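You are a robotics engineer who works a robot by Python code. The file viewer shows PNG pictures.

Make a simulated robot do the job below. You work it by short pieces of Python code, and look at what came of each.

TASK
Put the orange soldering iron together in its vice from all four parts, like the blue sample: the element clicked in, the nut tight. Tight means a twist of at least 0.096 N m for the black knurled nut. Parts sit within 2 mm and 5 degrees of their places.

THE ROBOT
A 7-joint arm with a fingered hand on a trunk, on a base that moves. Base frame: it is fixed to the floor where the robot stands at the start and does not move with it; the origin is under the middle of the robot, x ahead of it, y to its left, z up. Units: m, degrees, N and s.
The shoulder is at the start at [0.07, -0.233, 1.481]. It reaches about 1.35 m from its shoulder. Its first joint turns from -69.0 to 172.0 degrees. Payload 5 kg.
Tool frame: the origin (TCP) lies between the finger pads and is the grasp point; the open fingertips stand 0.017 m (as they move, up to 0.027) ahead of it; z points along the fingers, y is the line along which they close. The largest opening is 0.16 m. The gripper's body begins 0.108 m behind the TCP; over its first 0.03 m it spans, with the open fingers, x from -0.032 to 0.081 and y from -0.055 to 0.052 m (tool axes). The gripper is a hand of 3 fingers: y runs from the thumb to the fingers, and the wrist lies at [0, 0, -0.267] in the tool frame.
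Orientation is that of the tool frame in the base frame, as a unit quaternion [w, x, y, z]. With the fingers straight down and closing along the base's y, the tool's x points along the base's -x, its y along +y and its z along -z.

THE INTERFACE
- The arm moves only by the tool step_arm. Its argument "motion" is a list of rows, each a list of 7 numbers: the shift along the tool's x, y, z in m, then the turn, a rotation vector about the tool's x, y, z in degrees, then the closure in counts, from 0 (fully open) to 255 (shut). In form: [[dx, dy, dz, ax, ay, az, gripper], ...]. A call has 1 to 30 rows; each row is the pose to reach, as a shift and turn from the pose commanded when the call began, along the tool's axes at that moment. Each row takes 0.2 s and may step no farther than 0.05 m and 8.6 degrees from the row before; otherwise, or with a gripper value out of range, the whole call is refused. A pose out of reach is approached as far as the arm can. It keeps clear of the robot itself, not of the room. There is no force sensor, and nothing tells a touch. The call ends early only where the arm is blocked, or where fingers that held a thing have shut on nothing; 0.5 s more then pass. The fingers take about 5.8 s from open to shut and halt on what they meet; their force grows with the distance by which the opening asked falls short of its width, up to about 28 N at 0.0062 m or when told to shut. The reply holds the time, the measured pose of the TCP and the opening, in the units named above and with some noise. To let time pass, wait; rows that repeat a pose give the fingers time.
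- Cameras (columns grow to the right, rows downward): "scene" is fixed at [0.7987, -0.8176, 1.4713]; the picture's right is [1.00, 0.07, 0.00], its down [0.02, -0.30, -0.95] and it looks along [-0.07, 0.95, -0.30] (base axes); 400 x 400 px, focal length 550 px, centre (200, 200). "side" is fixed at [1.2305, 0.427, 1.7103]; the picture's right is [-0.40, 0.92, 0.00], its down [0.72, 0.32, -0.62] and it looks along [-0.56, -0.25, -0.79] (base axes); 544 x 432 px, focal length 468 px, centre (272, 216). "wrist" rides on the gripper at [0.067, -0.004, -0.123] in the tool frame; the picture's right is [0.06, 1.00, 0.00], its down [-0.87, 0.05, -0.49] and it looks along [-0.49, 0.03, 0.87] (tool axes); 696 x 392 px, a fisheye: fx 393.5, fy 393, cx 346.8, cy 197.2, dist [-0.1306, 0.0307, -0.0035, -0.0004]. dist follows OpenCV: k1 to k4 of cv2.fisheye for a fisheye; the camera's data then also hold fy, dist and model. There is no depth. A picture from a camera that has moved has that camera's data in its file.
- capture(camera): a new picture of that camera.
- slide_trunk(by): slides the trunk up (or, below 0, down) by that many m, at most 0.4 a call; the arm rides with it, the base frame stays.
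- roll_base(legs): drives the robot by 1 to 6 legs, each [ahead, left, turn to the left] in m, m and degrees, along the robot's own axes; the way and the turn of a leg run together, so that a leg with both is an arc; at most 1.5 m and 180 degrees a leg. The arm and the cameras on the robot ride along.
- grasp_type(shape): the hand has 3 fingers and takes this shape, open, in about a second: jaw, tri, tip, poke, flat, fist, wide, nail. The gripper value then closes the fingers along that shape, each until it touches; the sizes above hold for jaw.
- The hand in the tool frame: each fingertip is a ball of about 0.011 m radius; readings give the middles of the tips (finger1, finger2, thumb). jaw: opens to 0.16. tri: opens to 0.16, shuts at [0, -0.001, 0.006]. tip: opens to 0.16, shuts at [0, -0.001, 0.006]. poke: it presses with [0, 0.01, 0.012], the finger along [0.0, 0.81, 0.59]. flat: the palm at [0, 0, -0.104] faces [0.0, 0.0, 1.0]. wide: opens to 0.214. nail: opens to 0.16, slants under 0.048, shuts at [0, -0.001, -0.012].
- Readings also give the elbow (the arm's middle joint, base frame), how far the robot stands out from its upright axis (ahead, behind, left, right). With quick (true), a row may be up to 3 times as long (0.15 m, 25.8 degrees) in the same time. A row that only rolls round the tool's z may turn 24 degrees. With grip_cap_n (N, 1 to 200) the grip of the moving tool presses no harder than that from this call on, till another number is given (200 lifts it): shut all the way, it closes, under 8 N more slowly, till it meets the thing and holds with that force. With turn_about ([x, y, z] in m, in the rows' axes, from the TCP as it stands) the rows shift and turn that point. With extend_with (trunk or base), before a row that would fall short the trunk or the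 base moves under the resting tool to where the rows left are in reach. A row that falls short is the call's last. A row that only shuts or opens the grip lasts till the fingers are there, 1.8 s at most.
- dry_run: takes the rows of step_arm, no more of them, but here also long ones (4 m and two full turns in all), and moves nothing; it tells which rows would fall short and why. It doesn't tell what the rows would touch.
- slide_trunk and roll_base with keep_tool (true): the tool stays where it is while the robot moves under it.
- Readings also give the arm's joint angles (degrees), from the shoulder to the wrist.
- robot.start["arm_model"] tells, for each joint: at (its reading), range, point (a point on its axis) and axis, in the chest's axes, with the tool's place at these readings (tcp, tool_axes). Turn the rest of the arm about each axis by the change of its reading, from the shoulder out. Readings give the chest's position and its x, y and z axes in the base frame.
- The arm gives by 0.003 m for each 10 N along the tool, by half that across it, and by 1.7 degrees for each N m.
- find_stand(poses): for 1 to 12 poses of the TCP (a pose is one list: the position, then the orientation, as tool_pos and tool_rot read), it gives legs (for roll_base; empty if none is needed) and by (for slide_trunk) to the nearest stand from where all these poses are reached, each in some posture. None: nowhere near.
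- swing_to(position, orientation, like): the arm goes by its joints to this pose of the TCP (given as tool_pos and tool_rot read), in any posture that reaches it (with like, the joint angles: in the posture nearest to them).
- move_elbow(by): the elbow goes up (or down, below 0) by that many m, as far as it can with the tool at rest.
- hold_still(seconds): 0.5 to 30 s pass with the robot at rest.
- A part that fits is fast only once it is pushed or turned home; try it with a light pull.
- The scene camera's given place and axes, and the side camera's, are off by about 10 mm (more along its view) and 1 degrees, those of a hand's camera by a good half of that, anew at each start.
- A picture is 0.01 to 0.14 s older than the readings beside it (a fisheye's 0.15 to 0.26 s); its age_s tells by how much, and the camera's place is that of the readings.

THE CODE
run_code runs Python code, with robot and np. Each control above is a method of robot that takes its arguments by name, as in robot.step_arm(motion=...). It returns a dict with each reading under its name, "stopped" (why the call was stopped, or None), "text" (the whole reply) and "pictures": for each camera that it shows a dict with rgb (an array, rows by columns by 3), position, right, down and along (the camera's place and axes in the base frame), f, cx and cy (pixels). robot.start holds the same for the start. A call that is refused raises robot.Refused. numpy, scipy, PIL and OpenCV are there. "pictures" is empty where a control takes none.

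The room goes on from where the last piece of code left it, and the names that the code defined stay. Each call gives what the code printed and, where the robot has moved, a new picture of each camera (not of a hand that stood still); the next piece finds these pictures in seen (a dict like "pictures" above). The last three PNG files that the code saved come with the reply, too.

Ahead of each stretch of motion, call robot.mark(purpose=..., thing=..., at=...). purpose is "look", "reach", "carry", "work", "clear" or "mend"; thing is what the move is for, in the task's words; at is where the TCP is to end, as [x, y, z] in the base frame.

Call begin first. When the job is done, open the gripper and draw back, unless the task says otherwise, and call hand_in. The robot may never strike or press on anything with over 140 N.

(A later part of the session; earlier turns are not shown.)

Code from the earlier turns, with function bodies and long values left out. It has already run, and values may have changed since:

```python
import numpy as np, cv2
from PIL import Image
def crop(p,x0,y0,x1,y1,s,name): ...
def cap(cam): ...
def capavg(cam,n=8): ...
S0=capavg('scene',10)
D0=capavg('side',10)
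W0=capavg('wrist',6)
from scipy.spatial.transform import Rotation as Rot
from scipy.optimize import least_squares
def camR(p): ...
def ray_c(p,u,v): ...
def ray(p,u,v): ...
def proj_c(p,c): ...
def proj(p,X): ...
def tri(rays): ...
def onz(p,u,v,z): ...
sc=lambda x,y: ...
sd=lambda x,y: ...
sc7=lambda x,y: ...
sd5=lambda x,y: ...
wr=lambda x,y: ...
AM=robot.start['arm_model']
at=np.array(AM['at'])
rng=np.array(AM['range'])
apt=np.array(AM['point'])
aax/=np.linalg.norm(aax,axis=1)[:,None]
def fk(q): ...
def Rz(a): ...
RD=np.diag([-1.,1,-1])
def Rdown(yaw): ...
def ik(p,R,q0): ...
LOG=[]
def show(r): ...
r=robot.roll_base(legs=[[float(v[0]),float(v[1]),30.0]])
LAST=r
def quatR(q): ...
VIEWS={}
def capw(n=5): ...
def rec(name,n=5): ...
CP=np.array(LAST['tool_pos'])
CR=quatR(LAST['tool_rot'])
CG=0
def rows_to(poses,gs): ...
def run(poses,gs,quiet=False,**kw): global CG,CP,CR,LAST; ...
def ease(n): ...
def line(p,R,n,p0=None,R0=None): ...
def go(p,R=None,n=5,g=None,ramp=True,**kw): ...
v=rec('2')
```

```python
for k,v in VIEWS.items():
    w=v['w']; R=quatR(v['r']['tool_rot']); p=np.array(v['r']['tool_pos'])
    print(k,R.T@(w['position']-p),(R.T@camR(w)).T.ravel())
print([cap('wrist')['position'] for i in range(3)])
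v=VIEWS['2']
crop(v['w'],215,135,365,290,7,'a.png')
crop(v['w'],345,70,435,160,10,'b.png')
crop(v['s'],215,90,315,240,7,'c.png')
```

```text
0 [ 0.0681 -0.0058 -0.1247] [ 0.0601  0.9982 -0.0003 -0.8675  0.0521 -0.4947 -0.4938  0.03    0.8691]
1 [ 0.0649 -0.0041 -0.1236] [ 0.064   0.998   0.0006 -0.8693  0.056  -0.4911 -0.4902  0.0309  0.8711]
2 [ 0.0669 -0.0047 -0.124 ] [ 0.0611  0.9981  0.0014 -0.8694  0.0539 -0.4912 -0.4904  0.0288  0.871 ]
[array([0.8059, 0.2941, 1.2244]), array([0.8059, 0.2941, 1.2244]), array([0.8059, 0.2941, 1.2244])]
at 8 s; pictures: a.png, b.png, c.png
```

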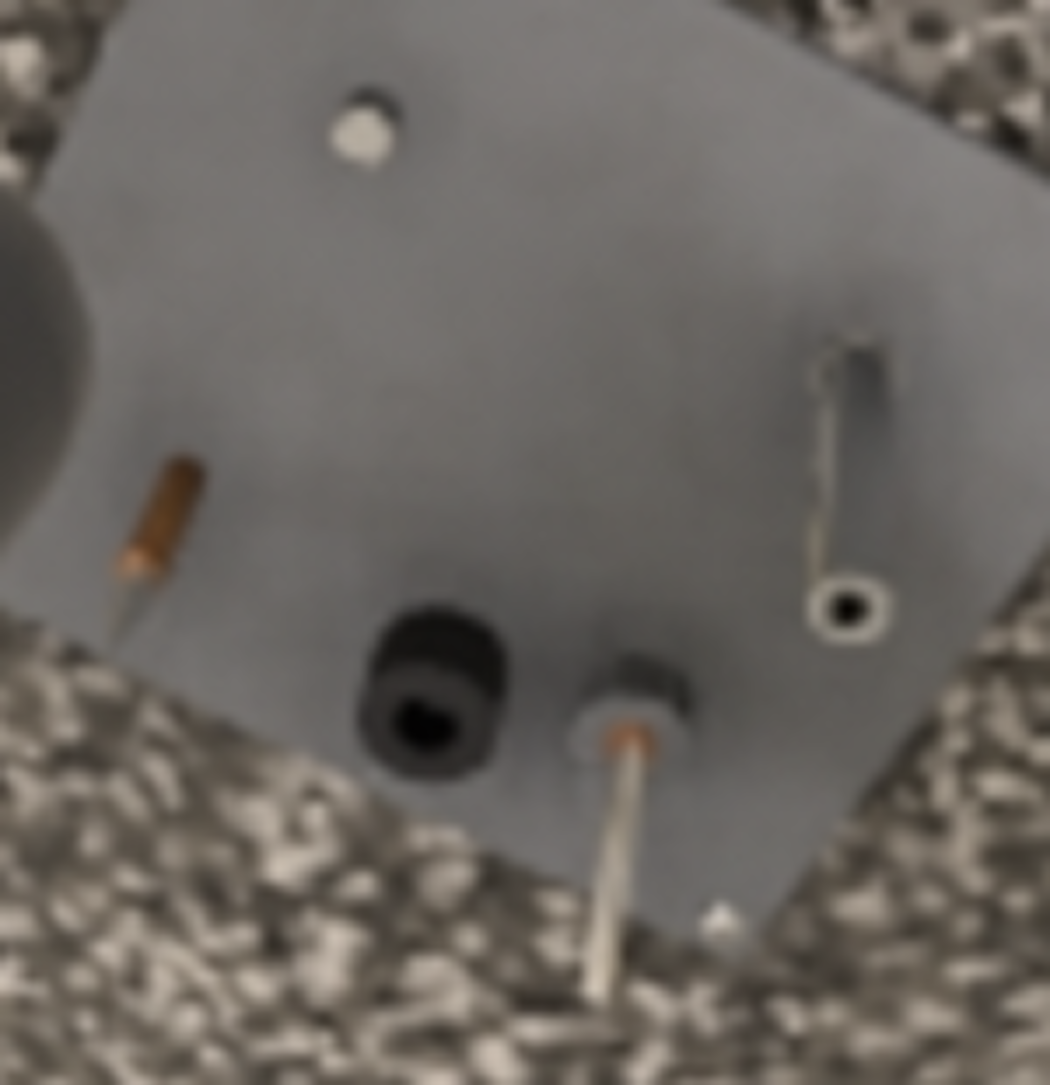

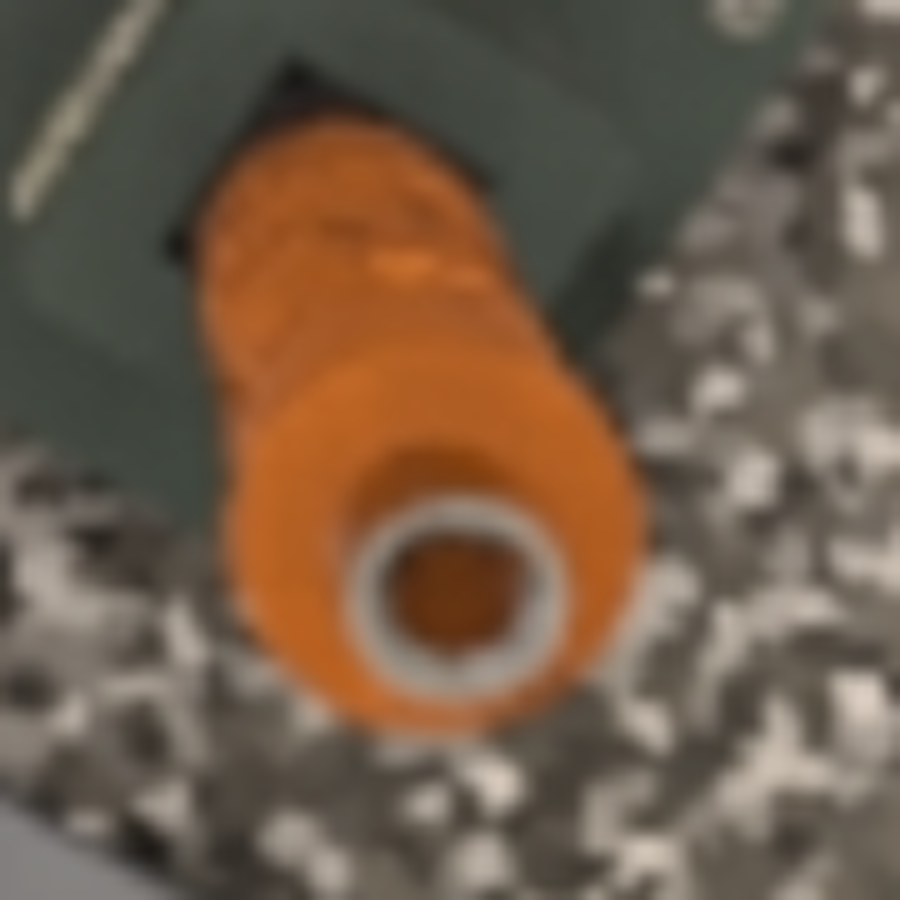

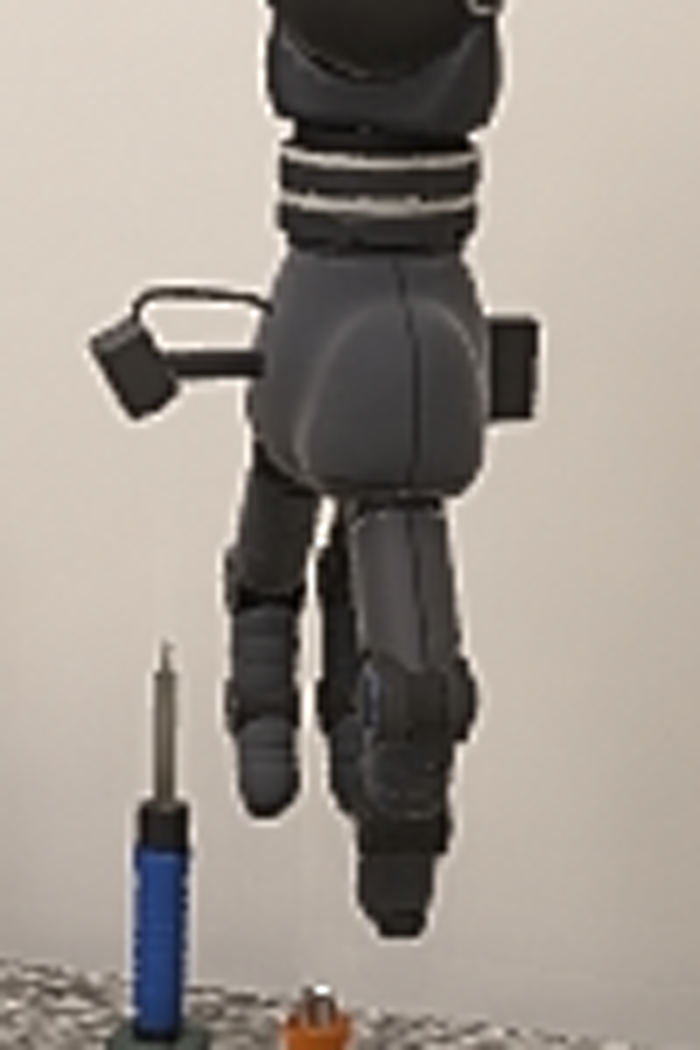

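```python
from scipy import ndimage as ndi
from scipy.sparse import lil_matrix
WI={k:W0[k] for k in ['f','fy','cx','cy','dist','model']}
# pixel convention: continuous coords, pixel centre = index+0.5
def mkcam(intr,p,R):
    c={k:intr[k] for k in ['f','fy','cx','cy','dist','model'] if k in intr}
    c.update(position=np.array(p),right=R[:,0],down=R[:,1],along=R[:,2]); return c
HEp0=np.array([0.067,-0.0044,-0.1234]); 
HER0=camR(dict(right=[0.0617,0.9981,0.0006],down=[-0.8687,0.054,-0.4923],along=[-0.4915,0.03,0.8704]))
HEp,HER=HEp0.copy(),HER0.copy()
def toolpose(v): return np.array(v['r']['tool_pos']),quatR(v['r']['tool_rot'])
def wcam_nom(v):
    p,R=toolpose(v); return mkcam(WI,p+R@HEp,R@HER)
CAM={'s':mkcam(S0,S0['position'],camR(S0)),'d':mkcam(D0,D0['position'],camR(D0))}
IMG={'s':S0['rgbf'],'d':D0['rgbf']}
for k in VIEWS: CAM[k]=wcam_nom(VIEWS[k]); IMG[k]=VIEWS[k]['w']['rgbf']
ZC=0.911
def gray(im): return (im@np.array([.3,.55,.15],np.float32)).astype(np.float32)
def ortho(k,x0,y0,x1,y1,res,z=None,color=False):
    z=ZC if z is None else z
    xs=np.arange(x0,x1,res); ys=np.arange(y0,y1,res); X,Y=np.meshgrid(xs,ys)
    uv=proj(CAM[k],np.stack([X.ravel(),Y.ravel(),np.full(X.size,z)],1)).reshape(*X.shape,2).astype(np.float32)-0.5
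    im=IMG[k] if color else gray(IMG[k])
    return cv2.remap(im,uv[...,0],uv[...,1],cv2.INTER_CUBIC,borderValue=0)
ims=[np.clip(ortho(k,0.6,0.12,1.2,0.62,0.001,color=True),0,255).astype(np.uint8)[::-1] for k in ['0','1','2','d']]
Image.fromarray(np.vstack([np.hstack(ims[:2]),np.hstack(ims[2:])])).save('a.png')
```

```text
at 8 s; pictures: a.png
```

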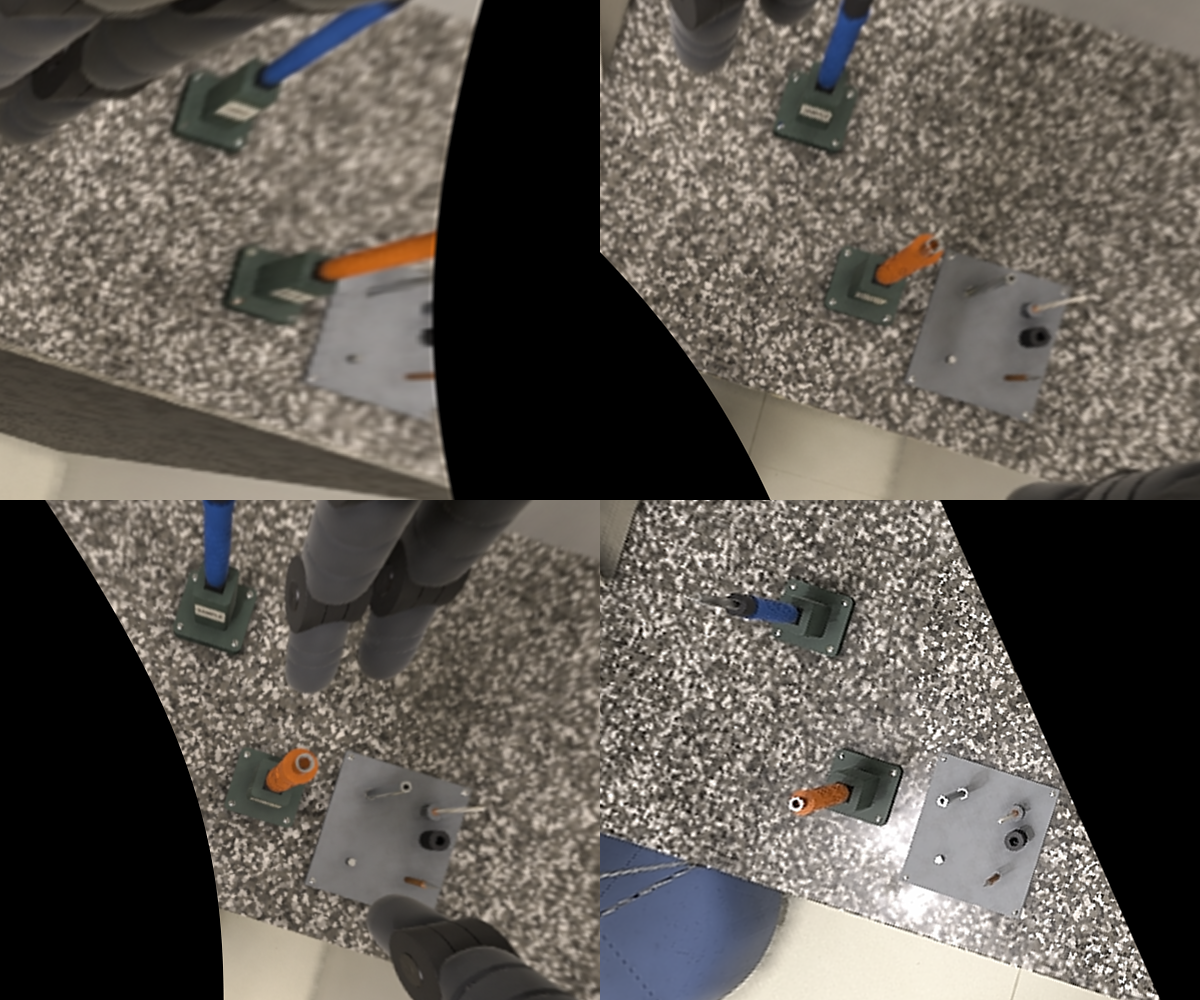

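```python
def rays_c(p,uv):
    uv=np.atleast_2d(uv).astype(float)
    if p.get('model')=='fisheye':
        x=(uv[:,0]-p['cx'])/p['f']; y=(uv[:,1]-p['cy'])/p['fy']; td=np.hypot(x,y); k=p['dist']; th=td.copy()
        for i in range(8):
            th=th-(th*(1+k[0]*th**2+k[1]*th**4+k[2]*th**6+k[3]*th**8)-td)/(1+3*k[0]*th**2+5*k[1]*th**4+7*k[2]*th**6+9*k[3]*th**8)
        s=np.sin(th)/np.maximum(td,1e-12); return np.stack([x*s,y*s,np.cos(th)],1)
    d=np.stack([(uv[:,0]-p['cx'])/p['f'],(uv[:,1]-p['cy'])/p['f'],np.ones(len(uv))],1); return d/np.linalg.norm(d,axis=1)[:,None]
def onzs(p,uv,z):
    d=rays_c(p,uv)@camR(p).T; o=p['position']; return o+d*((z-o[2])/d[:,2])[:,None]
BX=(0.45,0.08,1.30,0.75); RES=0.001
def orth2(k):
    g=ortho(k,*BX,RES)
    xs=np.arange(BX[0],BX[2],RES); ys=np.arange(BX[1],BX[3],RES); X,Y=np.meshgrid(xs,ys)
    c=CAM[k]; dd=np.stack([X,Y,np.full_like(X,ZC)],-1)-c['position']; dn=np.linalg.norm(dd,axis=-1)
    m=(g>0)&(0.307*X+0.952*Y>0.475)&((dd@c['along'])/dn>0.45)
    gs=dn/c['f']*dn/np.abs(dd[...,2])
    m&=gs<0.009
    h=cv2.GaussianBlur(g,(0,0),0.9)-cv2.GaussianBlur(g,(0,0),6)
    tex=np.sqrt(cv2.GaussianBlur(h*h,(0,0),3.5))/np.maximum(cv2.GaussianBlur(g,(0,0),6),1)
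    return h,m&(tex>0.035),gs
def match(a,b,sr=20,hw=16,step=20,thr=0.6,O=None):
    ha,ma,ga=O[a] if O else orth2(a); hb,mb,gb=O[b] if O else orth2(b); out=[]
    for y in range(hw+sr,ha.shape[0]-hw-sr-1,step):
        for x in range(hw+sr,ha.shape[1]-hw-sr-1,step):
            if ma[y-hw:y+hw+1,x-hw:x+hw+1].mean()<0.97 or mb[y-hw:y+hw+1,x-hw:x+hw+1].mean()<0.97: continue
            c=cv2.matchTemplate(hb[y-hw-sr:y+hw+sr+1,x-hw-sr:x+hw+sr+1],ha[y-hw:y+hw+1,x-hw:x+hw+1],cv2.TM_CCOEFF_NORMED)
            j,i=np.unravel_index(c.argmax(),c.shape)
            if c[j,i]<thr or min(i,j)==0 or max(i,j)==2*sr: continue
            gx=(c[j,i+1]-c[j,i-1])/2; gy=(c[j+1,i]-c[j-1,i])/2
            H=np.array([[c[j,i+1]+c[j,i-1]-2*c[j,i],(c[j+1,i+1]+c[j-1,i-1]-c[j+1,i-1]-c[j-1,i+1])/4],[0,c[j+1,i]+c[j-1,i]-2*c[j,i]]]); H[1,0]=H[0,1]
            d=-np.linalg.solve(H,[gx,gy])
            if np.abs(d).max()>1.5: continue
            out.append([x,y,x+i-sr+d[0],y+j-sr+d[1],c[j,i],ga[y,x]>gb[y,x]])
    out=np.array(out)
    if len(out)<8: return None
    Hm,inl=cv2.findHomography(out[:,:2],out[:,2:4],cv2.RANSAC,1.5)
    if Hm is None or inl.sum()<8: return None
    out=out[inl.ravel()>0]
    W=lambda q:np.c_[BX[0]+q[:,0]*RES,BX[1]+q[:,1]*RES,np.full(len(q),ZC)]
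    return proj(CAM[a],W(out[:,:2])),proj(CAM[b],W(out[:,2:4])),out[:,5]>0,np.abs(out[:,2:4]-out[:,:2]).mean(),out[:,4].mean()
MATCH={}
def domatch(pairs,**kw):
    O={k:orth2(k) for k in set(sum([list(p) for p in pairs],[]))}
    for a,b in pairs:
        m=match(a,b,O=O,**kw)
        if m is None: print(a,b,'none'); MATCH.pop((a,b),None); continue
        MATCH[(a,b)]=m[:3]; print(a,b,len(m[0]),'shift %.2f ncc %.2f'%m[3:])
domatch([('0','1'),('1','2'),('0','2'),('1','d'),('2','d'),('0','d')])
PTS={}  # name -> {cam:(u,v)}
c2=lambda x,y:(215+x/7,135+y/7)
PTS['htop']={'s':sc7(355,432),'d':sd5(573,102),'2':(345+45.7,70+59.7)}
PTS['sleeve_top']={'s':sc(490,170),'d':sd(815,389),'2':c2(848,608)}
PTS['stud']={'s':sc(388,642),'d':sd(520,243),'2':c2(363,136)}
PTS['nut_top']={'s':sc(882,530),'d':sd(430,675),'2':c2(426,724)}
PTS['el_top']={'s':sc(873,187),'d':sd(570,648),'2':c2(596,990)}
SIGP,SIGR=0.0003,np.radians(0.1)
def bundle(verbose=True):
    global HEp,HER,ZC
    ks=[k for k in VIEWS if k in CAM and any(k in p for p in MATCH)]
    def build(x):
        hp=HEp0+x[:3]; hR=HER0@Rot.from_rotvec(x[3:6]).as_matrix(); C={}
        for j,(k,P0) in enumerate((('s',S0),('d',D0))):
            e=x[7+6*j:13+6*j]; C[k]=mkcam(P0,P0['position']+e[:3],camR(P0)@Rot.from_rotvec(e[3:]).as_matrix())
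        for j,k in enumerate(ks):
            e=x[19+6*j:25+6*j]; p,R=toolpose(VIEWS[k]); p=p+e[:3]; R=Rot.from_rotvec(e[3:]).as_matrix()@R
            C[k]=mkcam(WI,p+R@hp,R@hR)
        return hp,hR,0.911+x[6],C
    def parts(x):
        hp,hR,z,C=build(x); o={}
        for (a,b),(ua,ub,fl) in MATCH.items():
            e1=proj(C[b],onzs(C[a],ua,z))-ub; e2=proj(C[a],onzs(C[b],ub,z))-ua
            o[(a,b)]=np.where(fl[:,None],e2,e1).ravel()
        for n,obs in PTS.items():
            X,_=tri([ray(C[k],*u) for k,u in obs.items()])
            o[n]=np.concatenate([proj(C[k],X)-u for k,u in obs.items()])
        return o
    sig=np.r_[[0.006]*3,[0.012]*3,0.05,([0.012]*3+[0.02]*3)*2,([SIGP]*3+[SIGR]*3)*len(ks)]
    def f(y):
        x=y*sig; o=parts(x)
        r=np.concatenate([v/(0.3 if isinstance(k,tuple) else 0.4) for k,v in o.items()])
        r=np.sign(r)*np.sqrt(2*(np.sqrt(1+r*r)-1))
        return np.r_[r,y]
    s=least_squares(f,np.zeros(len(sig)),max_nfev=40); x=s.x*sig
    HEp,HER,ZC,C=build(x); CAM.update(C)
    sd_=np.sqrt(np.diag(np.linalg.inv(s.jac.T@s.jac)))*sig
    if verbose:
        print({k:round(float(np.sqrt((v**2).mean())),2) for k,v in parts(x).items()})
        print('HE',HEp,'+-',sd_[:3],np.degrees(x[3:6]),'+-',np.degrees(sd_[3:6]),'ZC',round(ZC,4),sd_[6].round(4))
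        print('s',x[7:10],np.degrees(x[10:13]),'d',x[13:16],np.degrees(x[16:19]))
        for j,k in enumerate(ks): print(k,(x[19+6*j:22+6*j]*1000).round(2),np.degrees(x[22+6*j:25+6*j]).round(2))
        for n,obs in PTS.items(): print(n,*tri([ray(C[k],*u) for k,u in obs.items()]))
bundle()
domatch([('0','1'),('1','2'),('0','2'),('1','d'),('2','d'),('0','d'),('1','s'),('2','s')],sr=8,thr=0.5)
bundle()
```

```text
0 1 230 shift 1.49 ncc 0.87
1 2 319 shift 0.97 ncc 0.92
0 2 75 shift 2.31 ncc 0.77
1 d 278 shift 3.35 ncc 0.88
2 d 151 shift 2.94 ncc 0.88
0 d 178 shift 3.82 ncc 0.82
{('0', '1'): 0.11, ('1', '2'): 0.1, ('0', '2'): 0.13, ('1', 'd'): 0.07, ('2', 'd'): 0.07, ('0', 'd'): 0.08, 'htop': 0.32, 'sleeve_top': 0.23, 'stud': 0.29, 'nut_top': 0.2, 'el_top': 0.15}
HE [ 0.0681 -0.0054 -0.1179] +- [0.001  0.001  0.0052] [ 0.1439 -0.0358  0.3148] +- [0.0621 0.0667 0.0836] ZC 0.9036 0.0052
s [-0.0019 -0.0122  0.0044] [-0.3278  0.5393 -0.0074] d [0.0139 0.002  0.0174] [ 0.1693 -0.0859 -0.169 ]
0 [0.14 0.01 0.75] [ 0.04 -0.06 -0.04]
1 [ 0.09  0.04 -0.19] [-0.02  0.02 -0.01]
2 [-0.24 -0.05 -0.58] [-0.03  0.03  0.05]
htop [0.8631 0.3297 1.0314] [0.0004, 0.0003, 0.0004]
sleeve_top [0.9659 0.3234 0.9629] [0.0005, 0.0001, 0.0004]
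stud [0.9449 0.2565 0.9126] [0.0004, 0.0004, 0.0006]
nut_top [1.0235 0.2777 0.923 ] [0.0003, 0.0003, 0.0004]
el_top [1.0232 0.3052 0.9694] [0.0003, 0.0003, 0.0002]
0 1 236 shift 0.18 ncc 0.87
1 2 351 shift 0.12 ncc 0.91
0 2 82 shift 0.22 ncc 0.75
1 d 301 shift 0.10 ncc 0.88
2 d 172 shift 0.10 ncc 0.87
0 d 205 shift 0.17 ncc 0.80
1 s 413 shift 2.10 ncc 0.78
2 s 213 shift 1.46 ncc 0.76
{('0', '1'): 0.12, ('1', '2'): 0.11, ('0', '2'): 0.13, ('1', 'd'): 0.09, ('2', 'd'): 0.08, ('0', 'd'): 0.1, ('1', 's'): 0.09, ('2', 's'): 0.09, 'htop': 0.38, 'sleeve_top': 0.15, 'stud': 0.25, 'nut_top': 0.25, 'el_top': 0.24}
HE [ 0.0682 -0.0056 -0.1184] +- [0.001  0.001  0.0049] [ 0.176  -0.0351  0.2993] +- [0.0603 0.0661 0.0826] ZC 0.904 0.0049
s [ 0.0052 -0.0179  0.0024] [-0.0719  0.2007  0.1171] d [0.0134 0.0011 0.0174] [ 0.1561 -0.0548 -0.1918]
0 [0.15 0.03 0.87] [ 0.02 -0.07 -0.05]
1 [ 0.11  0.06 -0.25] [-0.01  0.03 -0.01]
2 [-0.27 -0.08 -0.63] [-0.03  0.04  0.05]
htop [0.8629 0.3294 1.0325] [0.0003, 0.0003, 0.0005]
sleeve_top [0.9655 0.3232 0.9637] [0.0004, 0.0003, 0.0002]
stud [0.9445 0.2563 0.9132] [0.0003, 0.0004, 0.0005]
nut_top [1.0231 0.2775 0.9236] [0.0004, 0.0003, 0.0005]
el_top [1.0229 0.305  0.9701] [0.0004, 0.0003, 0.0004]
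at 8 s; pictures: none, as the robot has not moved
```

```python
def Rside(b,ph):
    b,ph=np.radians([b,ph]); z=np.array([np.cos(b)*np.cos(ph),np.sin(b)*np.cos(ph),-np.sin(ph)]); y=np.array([-np.sin(b),np.cos(b),0])
    return np.stack([np.cross(y,z),y,z],1)
p2,R2=toolpose(VIEWS['2'])
for q in [(90,345),(135,318),(180,390),(137,418),(540,318),(540,418),(140,292)]:
    o,d=ray(CAM['s'],215+q[0]/7,90+q[1]/7); o=R2.T@(o-p2); d=R2.T@d; print(o+d*(-0.004-o[1])/d[1])
qn=np.array(LAST['joint angles'])
def test(bx,by,h,dz,b):
    print('base',bx,by,h,dz,'beta',b,'dist',round(0.455-0.307*bx-0.952*by,3))
    for p,R in [([1.023,0.305,0.95],Rside(b,21)),([0.863,0.329,1.065],Rside(b,21)),([0.863,0.329,1.15],Rside(b,21)),([1.003,0.238,0.93],Rside(b,55)),([1.023,0.2775,0.92],Rdown(30)),([0.863,0.329,1.04],Rdown(30))]:
        pc=Rz(-h)@(np.array(p)-[bx,by,1.4803+dz])
        q,e=ik(pc,Rz(-h)@R,qn); print('   ',q.round(0),round(e,2),(Rz(h)@fk(q)[2][3]+[bx,by,1.48+dz]).round(2))
test(0.503,-0.122,30,0,60); test(0.503,-0.122,30,0,85)
test(0.287,-0.247,30,0,50); test(0.287,-0.247,30,0,35); test(0.33,-0.22,45,0,45)
```

```text
[ 0.0863 -0.004  -0.1496]
[ 0.0729 -0.004  -0.1575]
[ 0.0589 -0.004  -0.1355]
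[ 0.0717 -0.004  -0.1272]
[-0.0501 -0.004  -0.155 ]
[-0.0517 -0.004  -0.1244]
[ 0.0716 -0.004  -0.1652]
base 0.503 -0.122 30 0 beta 60 dist 0.417
    [  88.   -9. -147.  115.  -84.  -95.  135.] 1.37 [1.1  0.08 1.43]
    [  79.    6. -118.  130.  -49.  -96.   66.] 0.0 [ 1.16 -0.04  1.36]
    [ 116.  -23. -131.  135.  -84.  -68.  146.] 2.89 [0.95 0.15 1.68]
    [  89.   20. -126.  123.  -39.  -51.   56.] 0.0 [ 1.22 -0.16  1.45]
    [  94.    8. -121.  100.  -59.   -1.   91.] 0.0 [ 1.18 -0.05  1.5 ]
    [ 102.   -3. -113.  109.  -64.    4.  110.] 0.0 [1.12 0.04 1.58]
base 0.503 -0.122 30 0 beta 85 dist 0.417
    [  55.   41. -104.  115.   16.  -23.  -34.] 0.0 [ 1.16 -0.4   1.22]
    [  52.   33. -100.  131.   19.  -47.  -43.] 0.0 [ 1.14 -0.34  1.17]
    [ 60.  33. -98. 137.   8. -54. -29.] 0.0 [ 1.18 -0.31  1.23]
    [  82.   33. -118.  121.  -28.  -35.   12.] 0.0 [ 1.23 -0.29  1.4 ]
    [  94.    8. -121.  100.  -59.   -1.   91.] 0.0 [ 1.18 -0.05  1.5 ]
    [ 102.   -3. -113.  109.  -64.    4.  110.] 0.0 [1.12 0.04 1.58]
base 0.287 -0.247 30 0 beta 50 dist 0.602
    [  91.    6. -147.   93.   16.  -59.   36.] 0.0 [ 0.97 -0.17  1.46]
    [ 108.  -14. -144.  108.  -40.  -67.  101.] 0.0 [ 0.83 -0.02  1.62]
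    [ 111.   -6. -134.  113.  -45.  -65.   95.] 0.0 [ 0.87 -0.08  1.66]
    [  91.   17. -124.   95.  -36.  -31.   52.] 0.0 [ 1.   -0.26  1.47]
    [  89.   -1. -122.   58.  -62.   16.   63.] 0.0 [ 0.93 -0.1   1.46]
    [  99.   -5. -116.   75.  -66.   16.   81.] 0.0 [ 0.9  -0.07  1.55]
base 0.287 -0.247 30 0 beta 35 dist 0.602
    [  94.   -7. -147.   90.  -37.  -64.   95.] 0.0 [ 0.89 -0.06  1.49]
    [ 104.  -23. -140.  101.  -76.  -55.  137.] 0.0 [0.77 0.04 1.58]
    [ 114.  -22. -137.  107.  -74.  -49.  136.] 0.0 [0.75 0.03 1.67]
    [  94.    9. -128.   94.  -45.  -32.   77.] 0.0 [ 0.97 -0.19  1.5 ]
    [  89.   -1. -122.   58.  -62.   16.   63.] 0.0 [ 0.93 -0.1   1.46]
    [  99.   -5. -116.   75.  -66.   16.   81.] 0.0 [ 0.9  -0.07  1.55]
base 0.33 -0.22 45 0 beta 45 dist 0.563
    [  89.   24. -147.  106.   29.  -74.   23.] 0.0 [ 1.06 -0.12  1.44]
    [ 105.  -12. -147.  116.  -84.  -62.  152.] 0.94 [0.82 0.13 1.6 ]
    [ 114.  -14. -146.  122.  -84.  -57.  155.] 0.0 [0.79 0.13 1.68]
    [  95.   31. -131.  110.  -40.  -41.   69.] 0.0 [ 1.08 -0.17  1.5 ]
    [  93.   22. -123.   82.  -59.    7.   75.] 0.0 [ 1.05 -0.09  1.49]
    [ 101.   15. -118.   94.  -64.    9.   93.] 0.0 [ 1.   -0.04  1.57]
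at 8 s; pictures: none, as the robot has not moved
```

```python
test(0.22,-0.17,30,0,45); test(0.2,-0.12,30,0,45); test(0.2,-0.12,30,0,35); test(0.17,-0.1,30,0,40)
def Rq(R):
    q=Rot.from_matrix(R).as_quat(); return [float(q[3]),float(q[0]),float(q[1]),float(q[2])]
r=robot.find_stand(poses=[[1.023,0.305,0.95]+Rq(Rside(45,21)),[0.863,0.329,1.065]+Rq(Rside(45,21)),[0.863,0.329,1.15]+Rq(Rside(45,21)),[1.023,0.2775,0.92]+Rq(Rdown(30))]); print(r['text'])
```

```text
base 0.22 -0.17 30 0 beta 45 dist 0.549
    [  86.   19. -140.   95.   22.  -57.   21.] 0.0 [ 0.94 -0.21  1.42]
    [ 108.   -7. -147.  112.  -39.  -70.  101.] 0.0 [0.81 0.01 1.63]
    [ 112.    1. -138.  117.  -44.  -67.   95.] 0.0 [ 0.84 -0.06  1.67]
    [  91.   25. -124.   97.  -34.  -31.   50.] 0.0 [ 0.95 -0.25  1.47]
    [  90.    7. -122.   61.  -62.   15.   58.] 0.0 [ 0.9  -0.09  1.46]
    [ 100.    4. -117.   81.  -65.   14.   77.] 0.0 [ 0.88 -0.07  1.56]
base 0.2 -0.12 30 0 beta 45 dist 0.508
    [  73.   33. -120.   97.   27.  -49.   -4.] 0.0 [ 0.91 -0.3   1.32]
    [ 105.    6. -147.  117.  -10.  -74.   64.] 0.0 [ 0.87 -0.05  1.6 ]
    [ 115.    3. -144.  121.  -33.  -69.   90.] 0.0 [ 0.83 -0.04  1.7 ]
    [  91.   30. -124.  100.  -33.  -31.   45.] 0.0 [ 0.93 -0.26  1.47]
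    [  91.   12. -122.   66.  -61.   13.   57.] 0.0 [ 0.9  -0.09  1.47]
    [ 100.   10. -117.   86.  -65.   12.   76.] 0.0 [ 0.88 -0.07  1.57]
base 0.2 -0.12 30 0 beta 35 dist 0.508
    [  92.   15. -147.   97.    6.  -67.   47.] 0.0 [ 0.91 -0.12  1.47]
    [ 106.  -12. -147.  112.  -73.  -65.  138.] 0.0 [0.76 0.1  1.6 ]
    [ 113.   -7. -140.  118.  -73.  -62.  133.] 0.0 [0.78 0.05 1.67]
    [  93.   25. -128.   99.  -38.  -34.   62.] 0.0 [ 0.93 -0.21  1.49]
    [  91.   12. -122.   66.  -61.   13.   57.] 0.0 [ 0.9  -0.09  1.47]
    [ 100.   10. -117.   86.  -65.   12.   76.] 0.0 [ 0.88 -0.07  1.57]
base 0.17 -0.1 30 0 beta 40 dist 0.498
    [  84.   27. -136.   96.   25.  -56.   14.] 0.0 [ 0.9  -0.22  1.4 ]
    [ 107.    2. -147.  115.  -38.  -73.   96.] 0.0 [0.81 0.01 1.62]
    [ 113.    6. -141.  120.  -46.  -69.   99.] 0.0 [ 0.81 -0.03  1.68]
    [  92.   31. -125.   98.  -34.  -31.   49.] 0.0 [ 0.9  -0.25  1.48]
    [  90.   13. -122.   63.  -61.   14.   53.] 0.0 [ 0.87 -0.08  1.47]
    [ 100.   12. -118.   85.  -65.   12.   73.] 0.0 [ 0.86 -0.07  1.57]
legs: []
by: 0.0
at 8 s; pictures: scene, wrist, side
```

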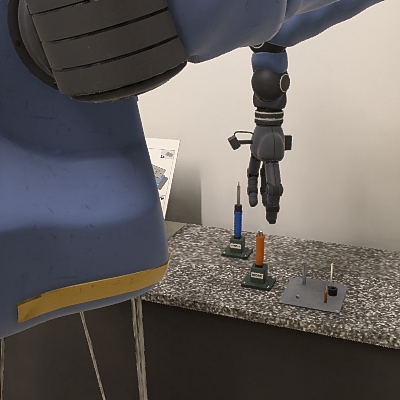

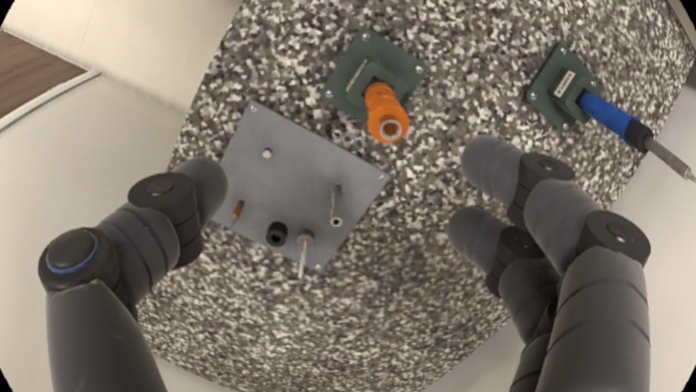

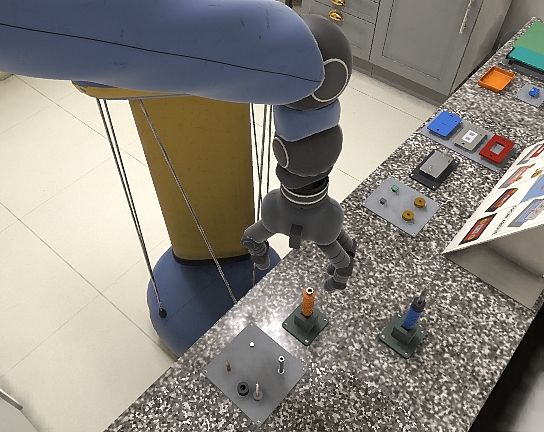

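```python
robot.mark(purpose='reach',thing='element',at=[0.87,0.31,1.10])
r=robot.roll_base(legs=[[-0.253,0.115,0.0]],keep_tool=True); LAST=r; print(r['text'])
CP=np.array(r['tool_pos']); CR=quatR(r['tool_rot'])
def curve(pts,R,n,R0=None,rs=None):
    # Bezier through control points, orientation slerp
    R0=CR if R0 is None else R0
    P=np.array([CP]+[np.array(p,float) for p in pts]); rv=Rot.from_matrix(R0.T@R).as_rotvec(); out=[]
    for s in ease(n):
        Q=P.copy()
        while len(Q)>1: Q=Q[:-1]*(1-s)+Q[1:]*s
        out.append((Q[0],R0@Rot.from_rotvec(rv*(s if rs is None else rs(s))).as_matrix()))
    return out
path=curve([[0.95,0.27,1.11],[0.995,0.255,1.015]],Rside(62,21),14)
print(robot.dry_run(motion=rows_to(path,[110]*14))['text'])
```

```text
time_s: 14.2
tool_pos: [0.8732, 0.3122, 1.1002]
tool_rot: [-0.001, -0.088, 0.996, 0.0]
width: 0.0902
shape: tip
fingertips: [[0.015, 0.0558, 0.0057], [-0.0148, 0.0559, 0.0058], [0.0002, -0.0567, 0.0057]]
joint angles: [107.3, 8.0, -118.7, 89.8, -63.9, 17.1, 101.1]
elbow: [0.8933, -0.0854, 1.6327]
trunk travel left (down, up): [-0.87, 0.07]
robot x, y, heading: [0.2261, -0.1508, 29.8]
stands out: [0.849, 0.28, 0.28, 0.37]
chest position: [0.2322, -0.1471, 1.48]
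chest axes: [[0.8675, 0.4975, -0.0053], [-0.4975, 0.8675, 0.0021], [0.0056, 0.0009, 1.0]]
every row is in reach
fingertips at the last pose, as now bent (base frame): [[0.945, 0.281, 0.999], [0.95, 0.291, 1.027], [1.047, 0.232, 1.014]]
at 14 s; pictures: scene, wrist, side
```

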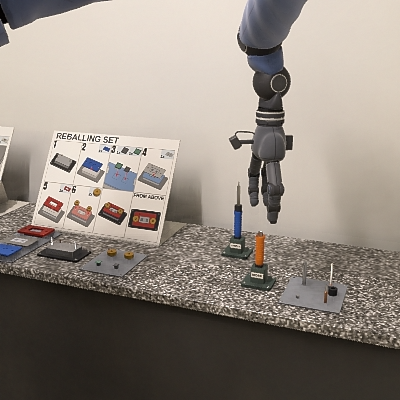

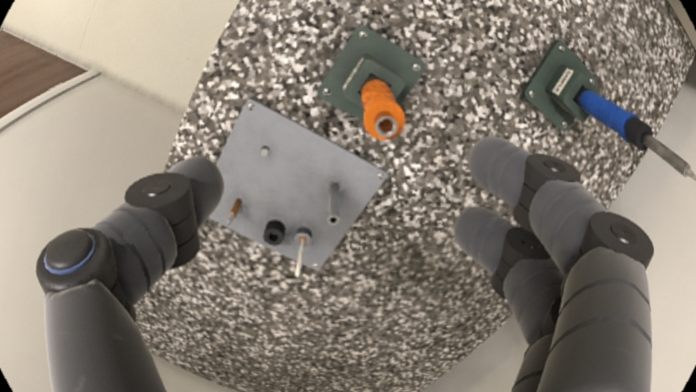

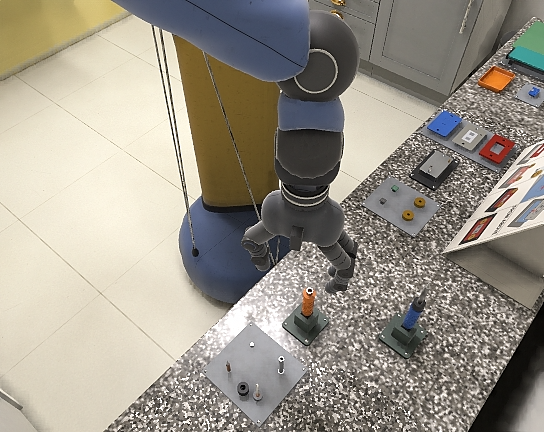

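```python
def addview(name,refs,sr=8,n=5,thr=0.55):
    v=rec(name,n); CAM[name]=wcam_nom(v); IMG[name]=v['w']['rgbf']
    domatch([(name,k) for k in refs],sr=sr,thr=thr); return v
v=rec('3')
robot.mark(purpose='reach',thing='element',at=[0.995,0.255,1.015])
r=run(path,list(np.minimum(np.linspace(110,236,15)[1:],220)))
v=rec('4')
for k in '34':
    CAM[k]=wcam_nom(VIEWS[k]); IMG[k]=VIEWS[k]['w']['rgbf']
domatch([('3','1'),('3','d'),('4','1'),('4','2'),('4','d')],sr=25,thr=0.5)
bundle()
crop(v['w'],150,0,550,300,3,'a.png')
```

```text
t 17.5 pos [0.9941, 0.2538, 1.0164] rot [0.486, -0.424, 0.708, 0.29] w 0.0231 stopped None
 tips [[0.0153, 0.0216, 0.006], [-0.014, 0.0223, 0.0063], [-0.0001, -0.0229, 0.0048]] q [80.3, 40.6, -123.1, 108.5, 23.2, -35.8, -9.0] base [0.2263, -0.1508, 29.8]
 err mm [-0.9 -1.2  1.4] deg [-0.1427 -0.0203 -0.2262]
3 1 329 shift 1.44 ncc 0.91
3 d 170 shift 1.15 ncc 0.86
4 1 202 shift 4.61 ncc 0.82
4 2 173 shift 4.67 ncc 0.82
4 d 67 shift 3.59 ncc 0.69
{('0', '1'): 0.12, ('1', '2'): 0.11, ('0', '2'): 0.13, ('1', 'd'): 0.09, ('2', 'd'): 0.08, ('0', 'd'): 0.11, ('1', 's'): 0.1, ('2', 's'): 0.09, ('3', '1'): 0.09, ('3', 'd'): 0.08, ('4', '1'): 0.18, ('4', '2'): 0.2, ('4', 'd'): 0.15, 'htop': 0.37, 'sleeve_top': 0.14, 'stud': 0.24, 'nut_top': 0.26, 'el_top': 0.26}
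HE [ 0.0675 -0.0054 -0.121 ] +- [0.0004 0.0009 0.0007] [ 0.1776 -0.0457  0.3421] +- [0.0464 0.0515 0.0537] ZC 0.9063 0.0006
s [ 0.0048 -0.0197  0.0057] [-0.0718  0.2749  0.1206] d [0.0152 0.0014 0.0214] [ 0.1378 -0.0437 -0.1495]
0 [0.09 0.13 1.01] [ 0.03 -0.08 -0.04]
1 [ 0.57 -0.35 -0.05] [ 0.01 -0.01 -0.01]
2 [ 0.29 -0.31 -0.61] [ 0.01 -0.01  0.05]
3 [-0.89  0.65 -0.54] [-0.04  0.02  0.03]
4 [-0.08 -0.1   0.17] [-0.06  0.06 -0.02]
htop [0.8642 0.3296 1.035 ] [0.0003, 0.0002, 0.0005]
sleeve_top [0.967  0.3234 0.9662] [0.0004, 0.0003, 0.0002]
stud [0.946  0.2564 0.9155] [0.0003, 0.0004, 0.0005]
nut_top [1.0248 0.2776 0.9259] [0.0004, 0.0004, 0.0005]
el_top [1.0245 0.3051 0.9725] [0.0004, 0.0004, 0.0005]
at 18 s; pictures: scene, wrist, side, a.png
```

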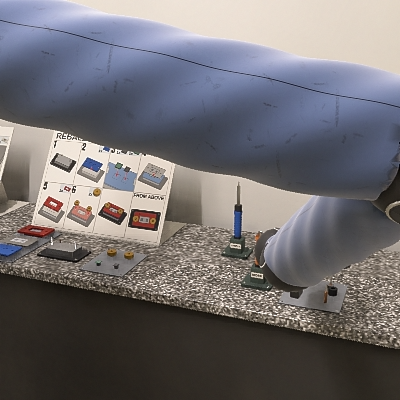

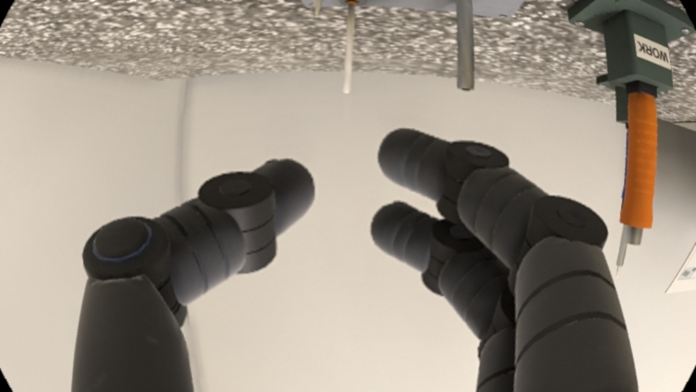

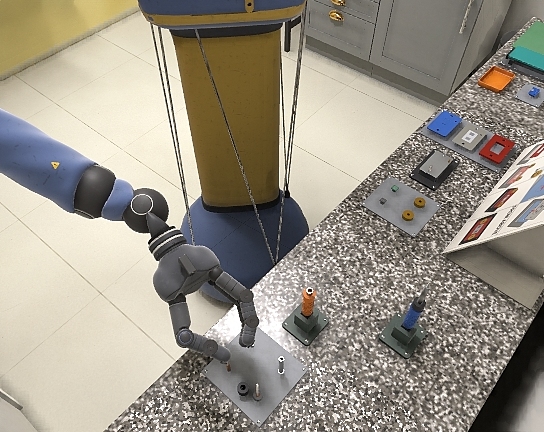

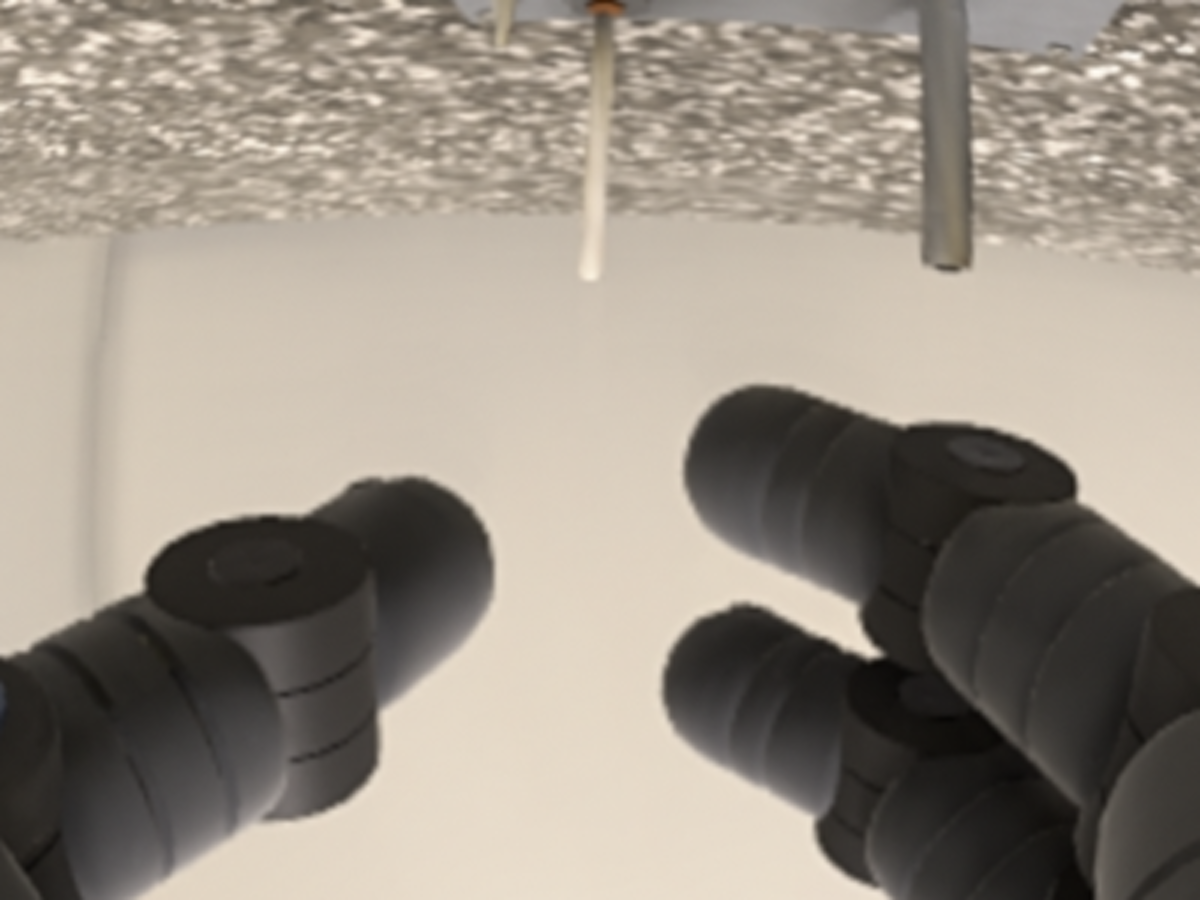

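```python
import inspect
OLD={'0','1','2'}
def bundle(verbose=True):
    global HEp,HER,ZC,XB
    ks=[k for k in VIEWS if k in CAM and any(k in p for p in MATCH)]
    def build(x):
        hp=HEp0+x[:3]; hR=HER0@Rot.from_rotvec(x[3:6]).as_matrix(); C={}
        for j,(k,P0) in enumerate((('s',S0),('d',D0))):
            e=x[7+6*j:13+6*j]; C[k]=mkcam(P0,P0['position']+e[:3],camR(P0)@Rot.from_rotvec(e[3:]).as_matrix())
        for j,k in enumerate(ks):
            e=x[25+6*j:31+6*j]; p,R=toolpose(VIEWS[k]); p=p+e[:3]+(x[19:22] if k=='0' else x[22:25] if k in OLD else 0); R=Rot.from_rotvec(e[3:]).as_matrix()@R
            C[k]=mkcam(WI,p+R@hp,R@hR)
        return hp,hR,0.911+x[6],C
    def parts(x):
        hp,hR,z,C=build(x); o={}
        for (a,b),(ua,ub,fl) in MATCH.items():
            e1=proj(C[b],onzs(C[a],ua,z))-ub; e2=proj(C[a],onzs(C[b],ub,z))-ua
            o[(a,b)]=np.where(fl[:,None],e2,e1).ravel()
        for n,obs in PTS.items():
            X,_=tri([ray(C[k],*u) for k,u in obs.items()])
            o[n]=np.concatenate([proj(C[k],X)-u for k,u in obs.items()])
        return o
    sig=np.r_[[0.006]*3,[0.012]*3,0.05,([0.012]*3+[0.02]*3)*2,[0.002]*6,([SIGP]*3+[SIGR]*3)*len(ks)]
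    def f(y):
        x=y*sig; o=parts(x)
        r=np.concatenate([v/(0.3 if isinstance(k,tuple) else 0.4) for k,v in o.items()])
        r=np.sign(r)*np.sqrt(2*(np.sqrt(1+r*r)-1))
        return np.r_[r,y]
    s=least_squares(f,np.zeros(len(sig)),max_nfev=40); x=s.x*sig; XB=x
    HEp,HER,ZC,C=build(x); CAM.update(C)
    sd_=np.sqrt(np.diag(np.linalg.inv(s.jac.T@s.jac)))*sig
    if verbose:
        print({k:round(float(np.sqrt((v**2).mean())),2) for k,v in parts(x).items()})
        print('HE',HEp,'+-',sd_[:3],np.degrees(x[3:6]),'+-',np.degrees(sd_[3:6]),'ZC',round(ZC,4),sd_[6].round(4),'stands',x[19:25]*1000)
        for j,k in enumerate(ks): print(k,(x[25+6*j:28+6*j]*1000).round(2),np.degrees(x[28+6*j:31+6*j]).round(2))
        for n,obs in PTS.items(): print(n,*tri([ray(C[k],*u) for k,u in obs.items()]))
domatch([('3','1'),('3','d'),('4','1'),('4','2'),('4','3'),('4','d')],sr=6,thr=0.6)
bundle()
TC=lambda:mkcam(WI,HEp,HER)
def onx(u,v,x):
    o,d=ray(TC(),u,v); return o+d*(x-o[0])/d[0]
print('f1 DIP',onx(478,152,0.0275),'f1 PIP',onx(570,217,0.029),'th DIP',onx(235,189,0.0135),'th PIP',onx(122,240,0.017))
def samp(im,uv):
    return np.stack([ndi.map_coordinates(im[...,c],[uv[...,1]-.5,uv[...,0]-.5],order=3,mode='nearest',prefilter=True) for c in range(3)],-1)
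def edges(im,uv,nrm,sr=3.0):
    t=np.arange(-sr-0.5,sr+0.51,0.125); S=samp(im,uv[:,None,:]+t[None,:,None]*nrm[:,None,:])
    g=np.linalg.norm(S[:,8:]-S[:,:-8],axis=-1); tt=t[4:-4]; j=g.argmax(1)
    ok=(j>0)&(j<len(tt)-1)&(uv[:,0]>2)&(uv[:,1]>2)&(uv[:,0]<im.shape[1]-2)&(uv[:,1]<im.shape[0]-2)
    return uv+tt[j][:,None]*nrm,g.max(1)*ok
def ballfit(im,c,r,a0,a1):
    # silhouette cone of a fingertip ball: direction and half angle
    C=TC(); d=camR(C).T@(np.array(c)-HEp); dist=np.linalg.norm(d); d/=dist; al=np.arcsin(r/dist)
    for sr in (7,3,2):
        e1=np.cross([0,1,0],d); e1/=np.linalg.norm(e1); e2=np.cross(d,e1); a=np.radians(np.linspace(a0,a1,40))
        uv=proj_c(C,d*np.cos(al)+np.sin(al)*(np.outer(np.cos(a),e1)+np.outer(np.sin(a),e2))); n=uv-proj_c(C,d); n/=np.linalg.norm(n,axis=1)[:,None]
        e,w=edges(im,uv,n,sr); rr=rays_c(C,e[w>10]); x=np.linalg.lstsq(rr,np.ones(len(rr)),rcond=None)[0]
        al=np.arccos(1/np.linalg.norm(x)); d=x/np.linalg.norm(x)
    return HEp+camR(C)@d*dist,dist*np.sin(al),np.std(np.arccos(rr@d))*393
for k in ['4']:
    T=VIEWS[k]['r']['fingertips']
    for c,r_,a in zip(T,(0.011,0.011,0.012),((125,280),(125,250),(-80,45))):
        print(c,*ballfit(IMG[k],c,r_,*a))
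for q in [(102,431),(195,342),(268,272),(365,178)]:
    X=onz(CAM['d'],*q,ZC); print(X,0.307*X[0]+0.952*X[1])
crop(VIEWS['4']['w'],290,0,500,110,6,'a.png')
crop(VIEWS['4']['w'],590,170,690,290,8,'b.png')
crop(VIEWS['4']['d'],130,220,340,430,5,'c.png')
```

```text
3 1 341 shift 0.10 ncc 0.92
3 d 162 shift 0.09 ncc 0.90
4 1 195 shift 0.20 ncc 0.85
4 2 169 shift 0.19 ncc 0.85
4 3 168 shift 0.20 ncc 0.86
4 d 45 shift 0.15 ncc 0.78
{('0', '1'): 0.12, ('1', '2'): 0.11, ('0', '2'): 0.13, ('1', 'd'): 0.09, ('2', 'd'): 0.08, ('0', 'd'): 0.1, ('1', 's'): 0.1, ('2', 's'): 0.09, ('3', '1'): 0.09, ('3', 'd'): 0.07, ('4', '1'): 0.18, ('4', '2'): 0.18, ('4', 'd'): 0.1, ('4', '3'): 0.16, 'htop': 0.36, 'sleeve_top': 0.14, 'stud': 0.24, 'nut_top': 0.27, 'el_top': 0.27}
HE [ 0.0665 -0.0063 -0.1208] +- [0.0009 0.0012 0.0009] [ 0.1876 -0.0378  0.3485] +- [0.0464 0.0678 0.0725] ZC 0.9076 0.0012 stands [ 2.5229  0.5371  1.6044  1.2406 -0.6266 -0.2112]
0 [0.06 0.01 0.04] [-0.01 -0.04 -0.04]
1 [ 0.28 -0.13  0.09] [ 0.02 -0.01 -0.01]
2 [-0.26  0.12 -0.1 ] [ 0.02 -0.01  0.05]
3 [-0.28  0.36 -0.36] [-0.01 -0.    0.02]
4 [ 0.18 -0.35  0.31] [-0.05  0.06 -0.02]
htop [0.8658 0.3286 1.0358] [0.0003, 0.0002, 0.0004]
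sleeve_top [0.9681 0.3224 0.9672] [0.0004, 0.0003, 0.0002]
stud [0.9472 0.2557 0.9168] [0.0003, 0.0004, 0.0005]
nut_top [1.0256 0.2768 0.9272] [0.0004, 0.0004, 0.0005]
el_top [1.0254 0.3042 0.9736] [0.0004, 0.0004, 0.0005]
f1 DIP [ 0.0275  0.0343 -0.0206] f1 PIP [ 0.029   0.0463 -0.058 ] th DIP [ 0.0135 -0.0354 -0.0245] th PIP [ 0.017  -0.0564 -0.0582]
[0.0153, 0.0216, 0.006] [0.0132 0.0181 0.0059] 0.010092997706061141 0.25502690478576157
[-0.014, 0.0223, 0.0063] [-0.0171  0.0181  0.0052] 0.010057931917685359 0.230098405381094
[-0.0001, -0.0229, 0.0048] [-0.0018 -0.0244  0.0037] 0.01060614883568703 0.2727656311966917
[1.1778 0.0927 0.9076] 0.44980288716895445
[0.982  0.1558 0.9076] 0.44980755483842494
[0.7905 0.2173 0.9076] 0.4495896619945467
[0.4583 0.3221 0.9076] 0.44737890067922925
at 18 s; pictures: a.png, b.png, c.png
```

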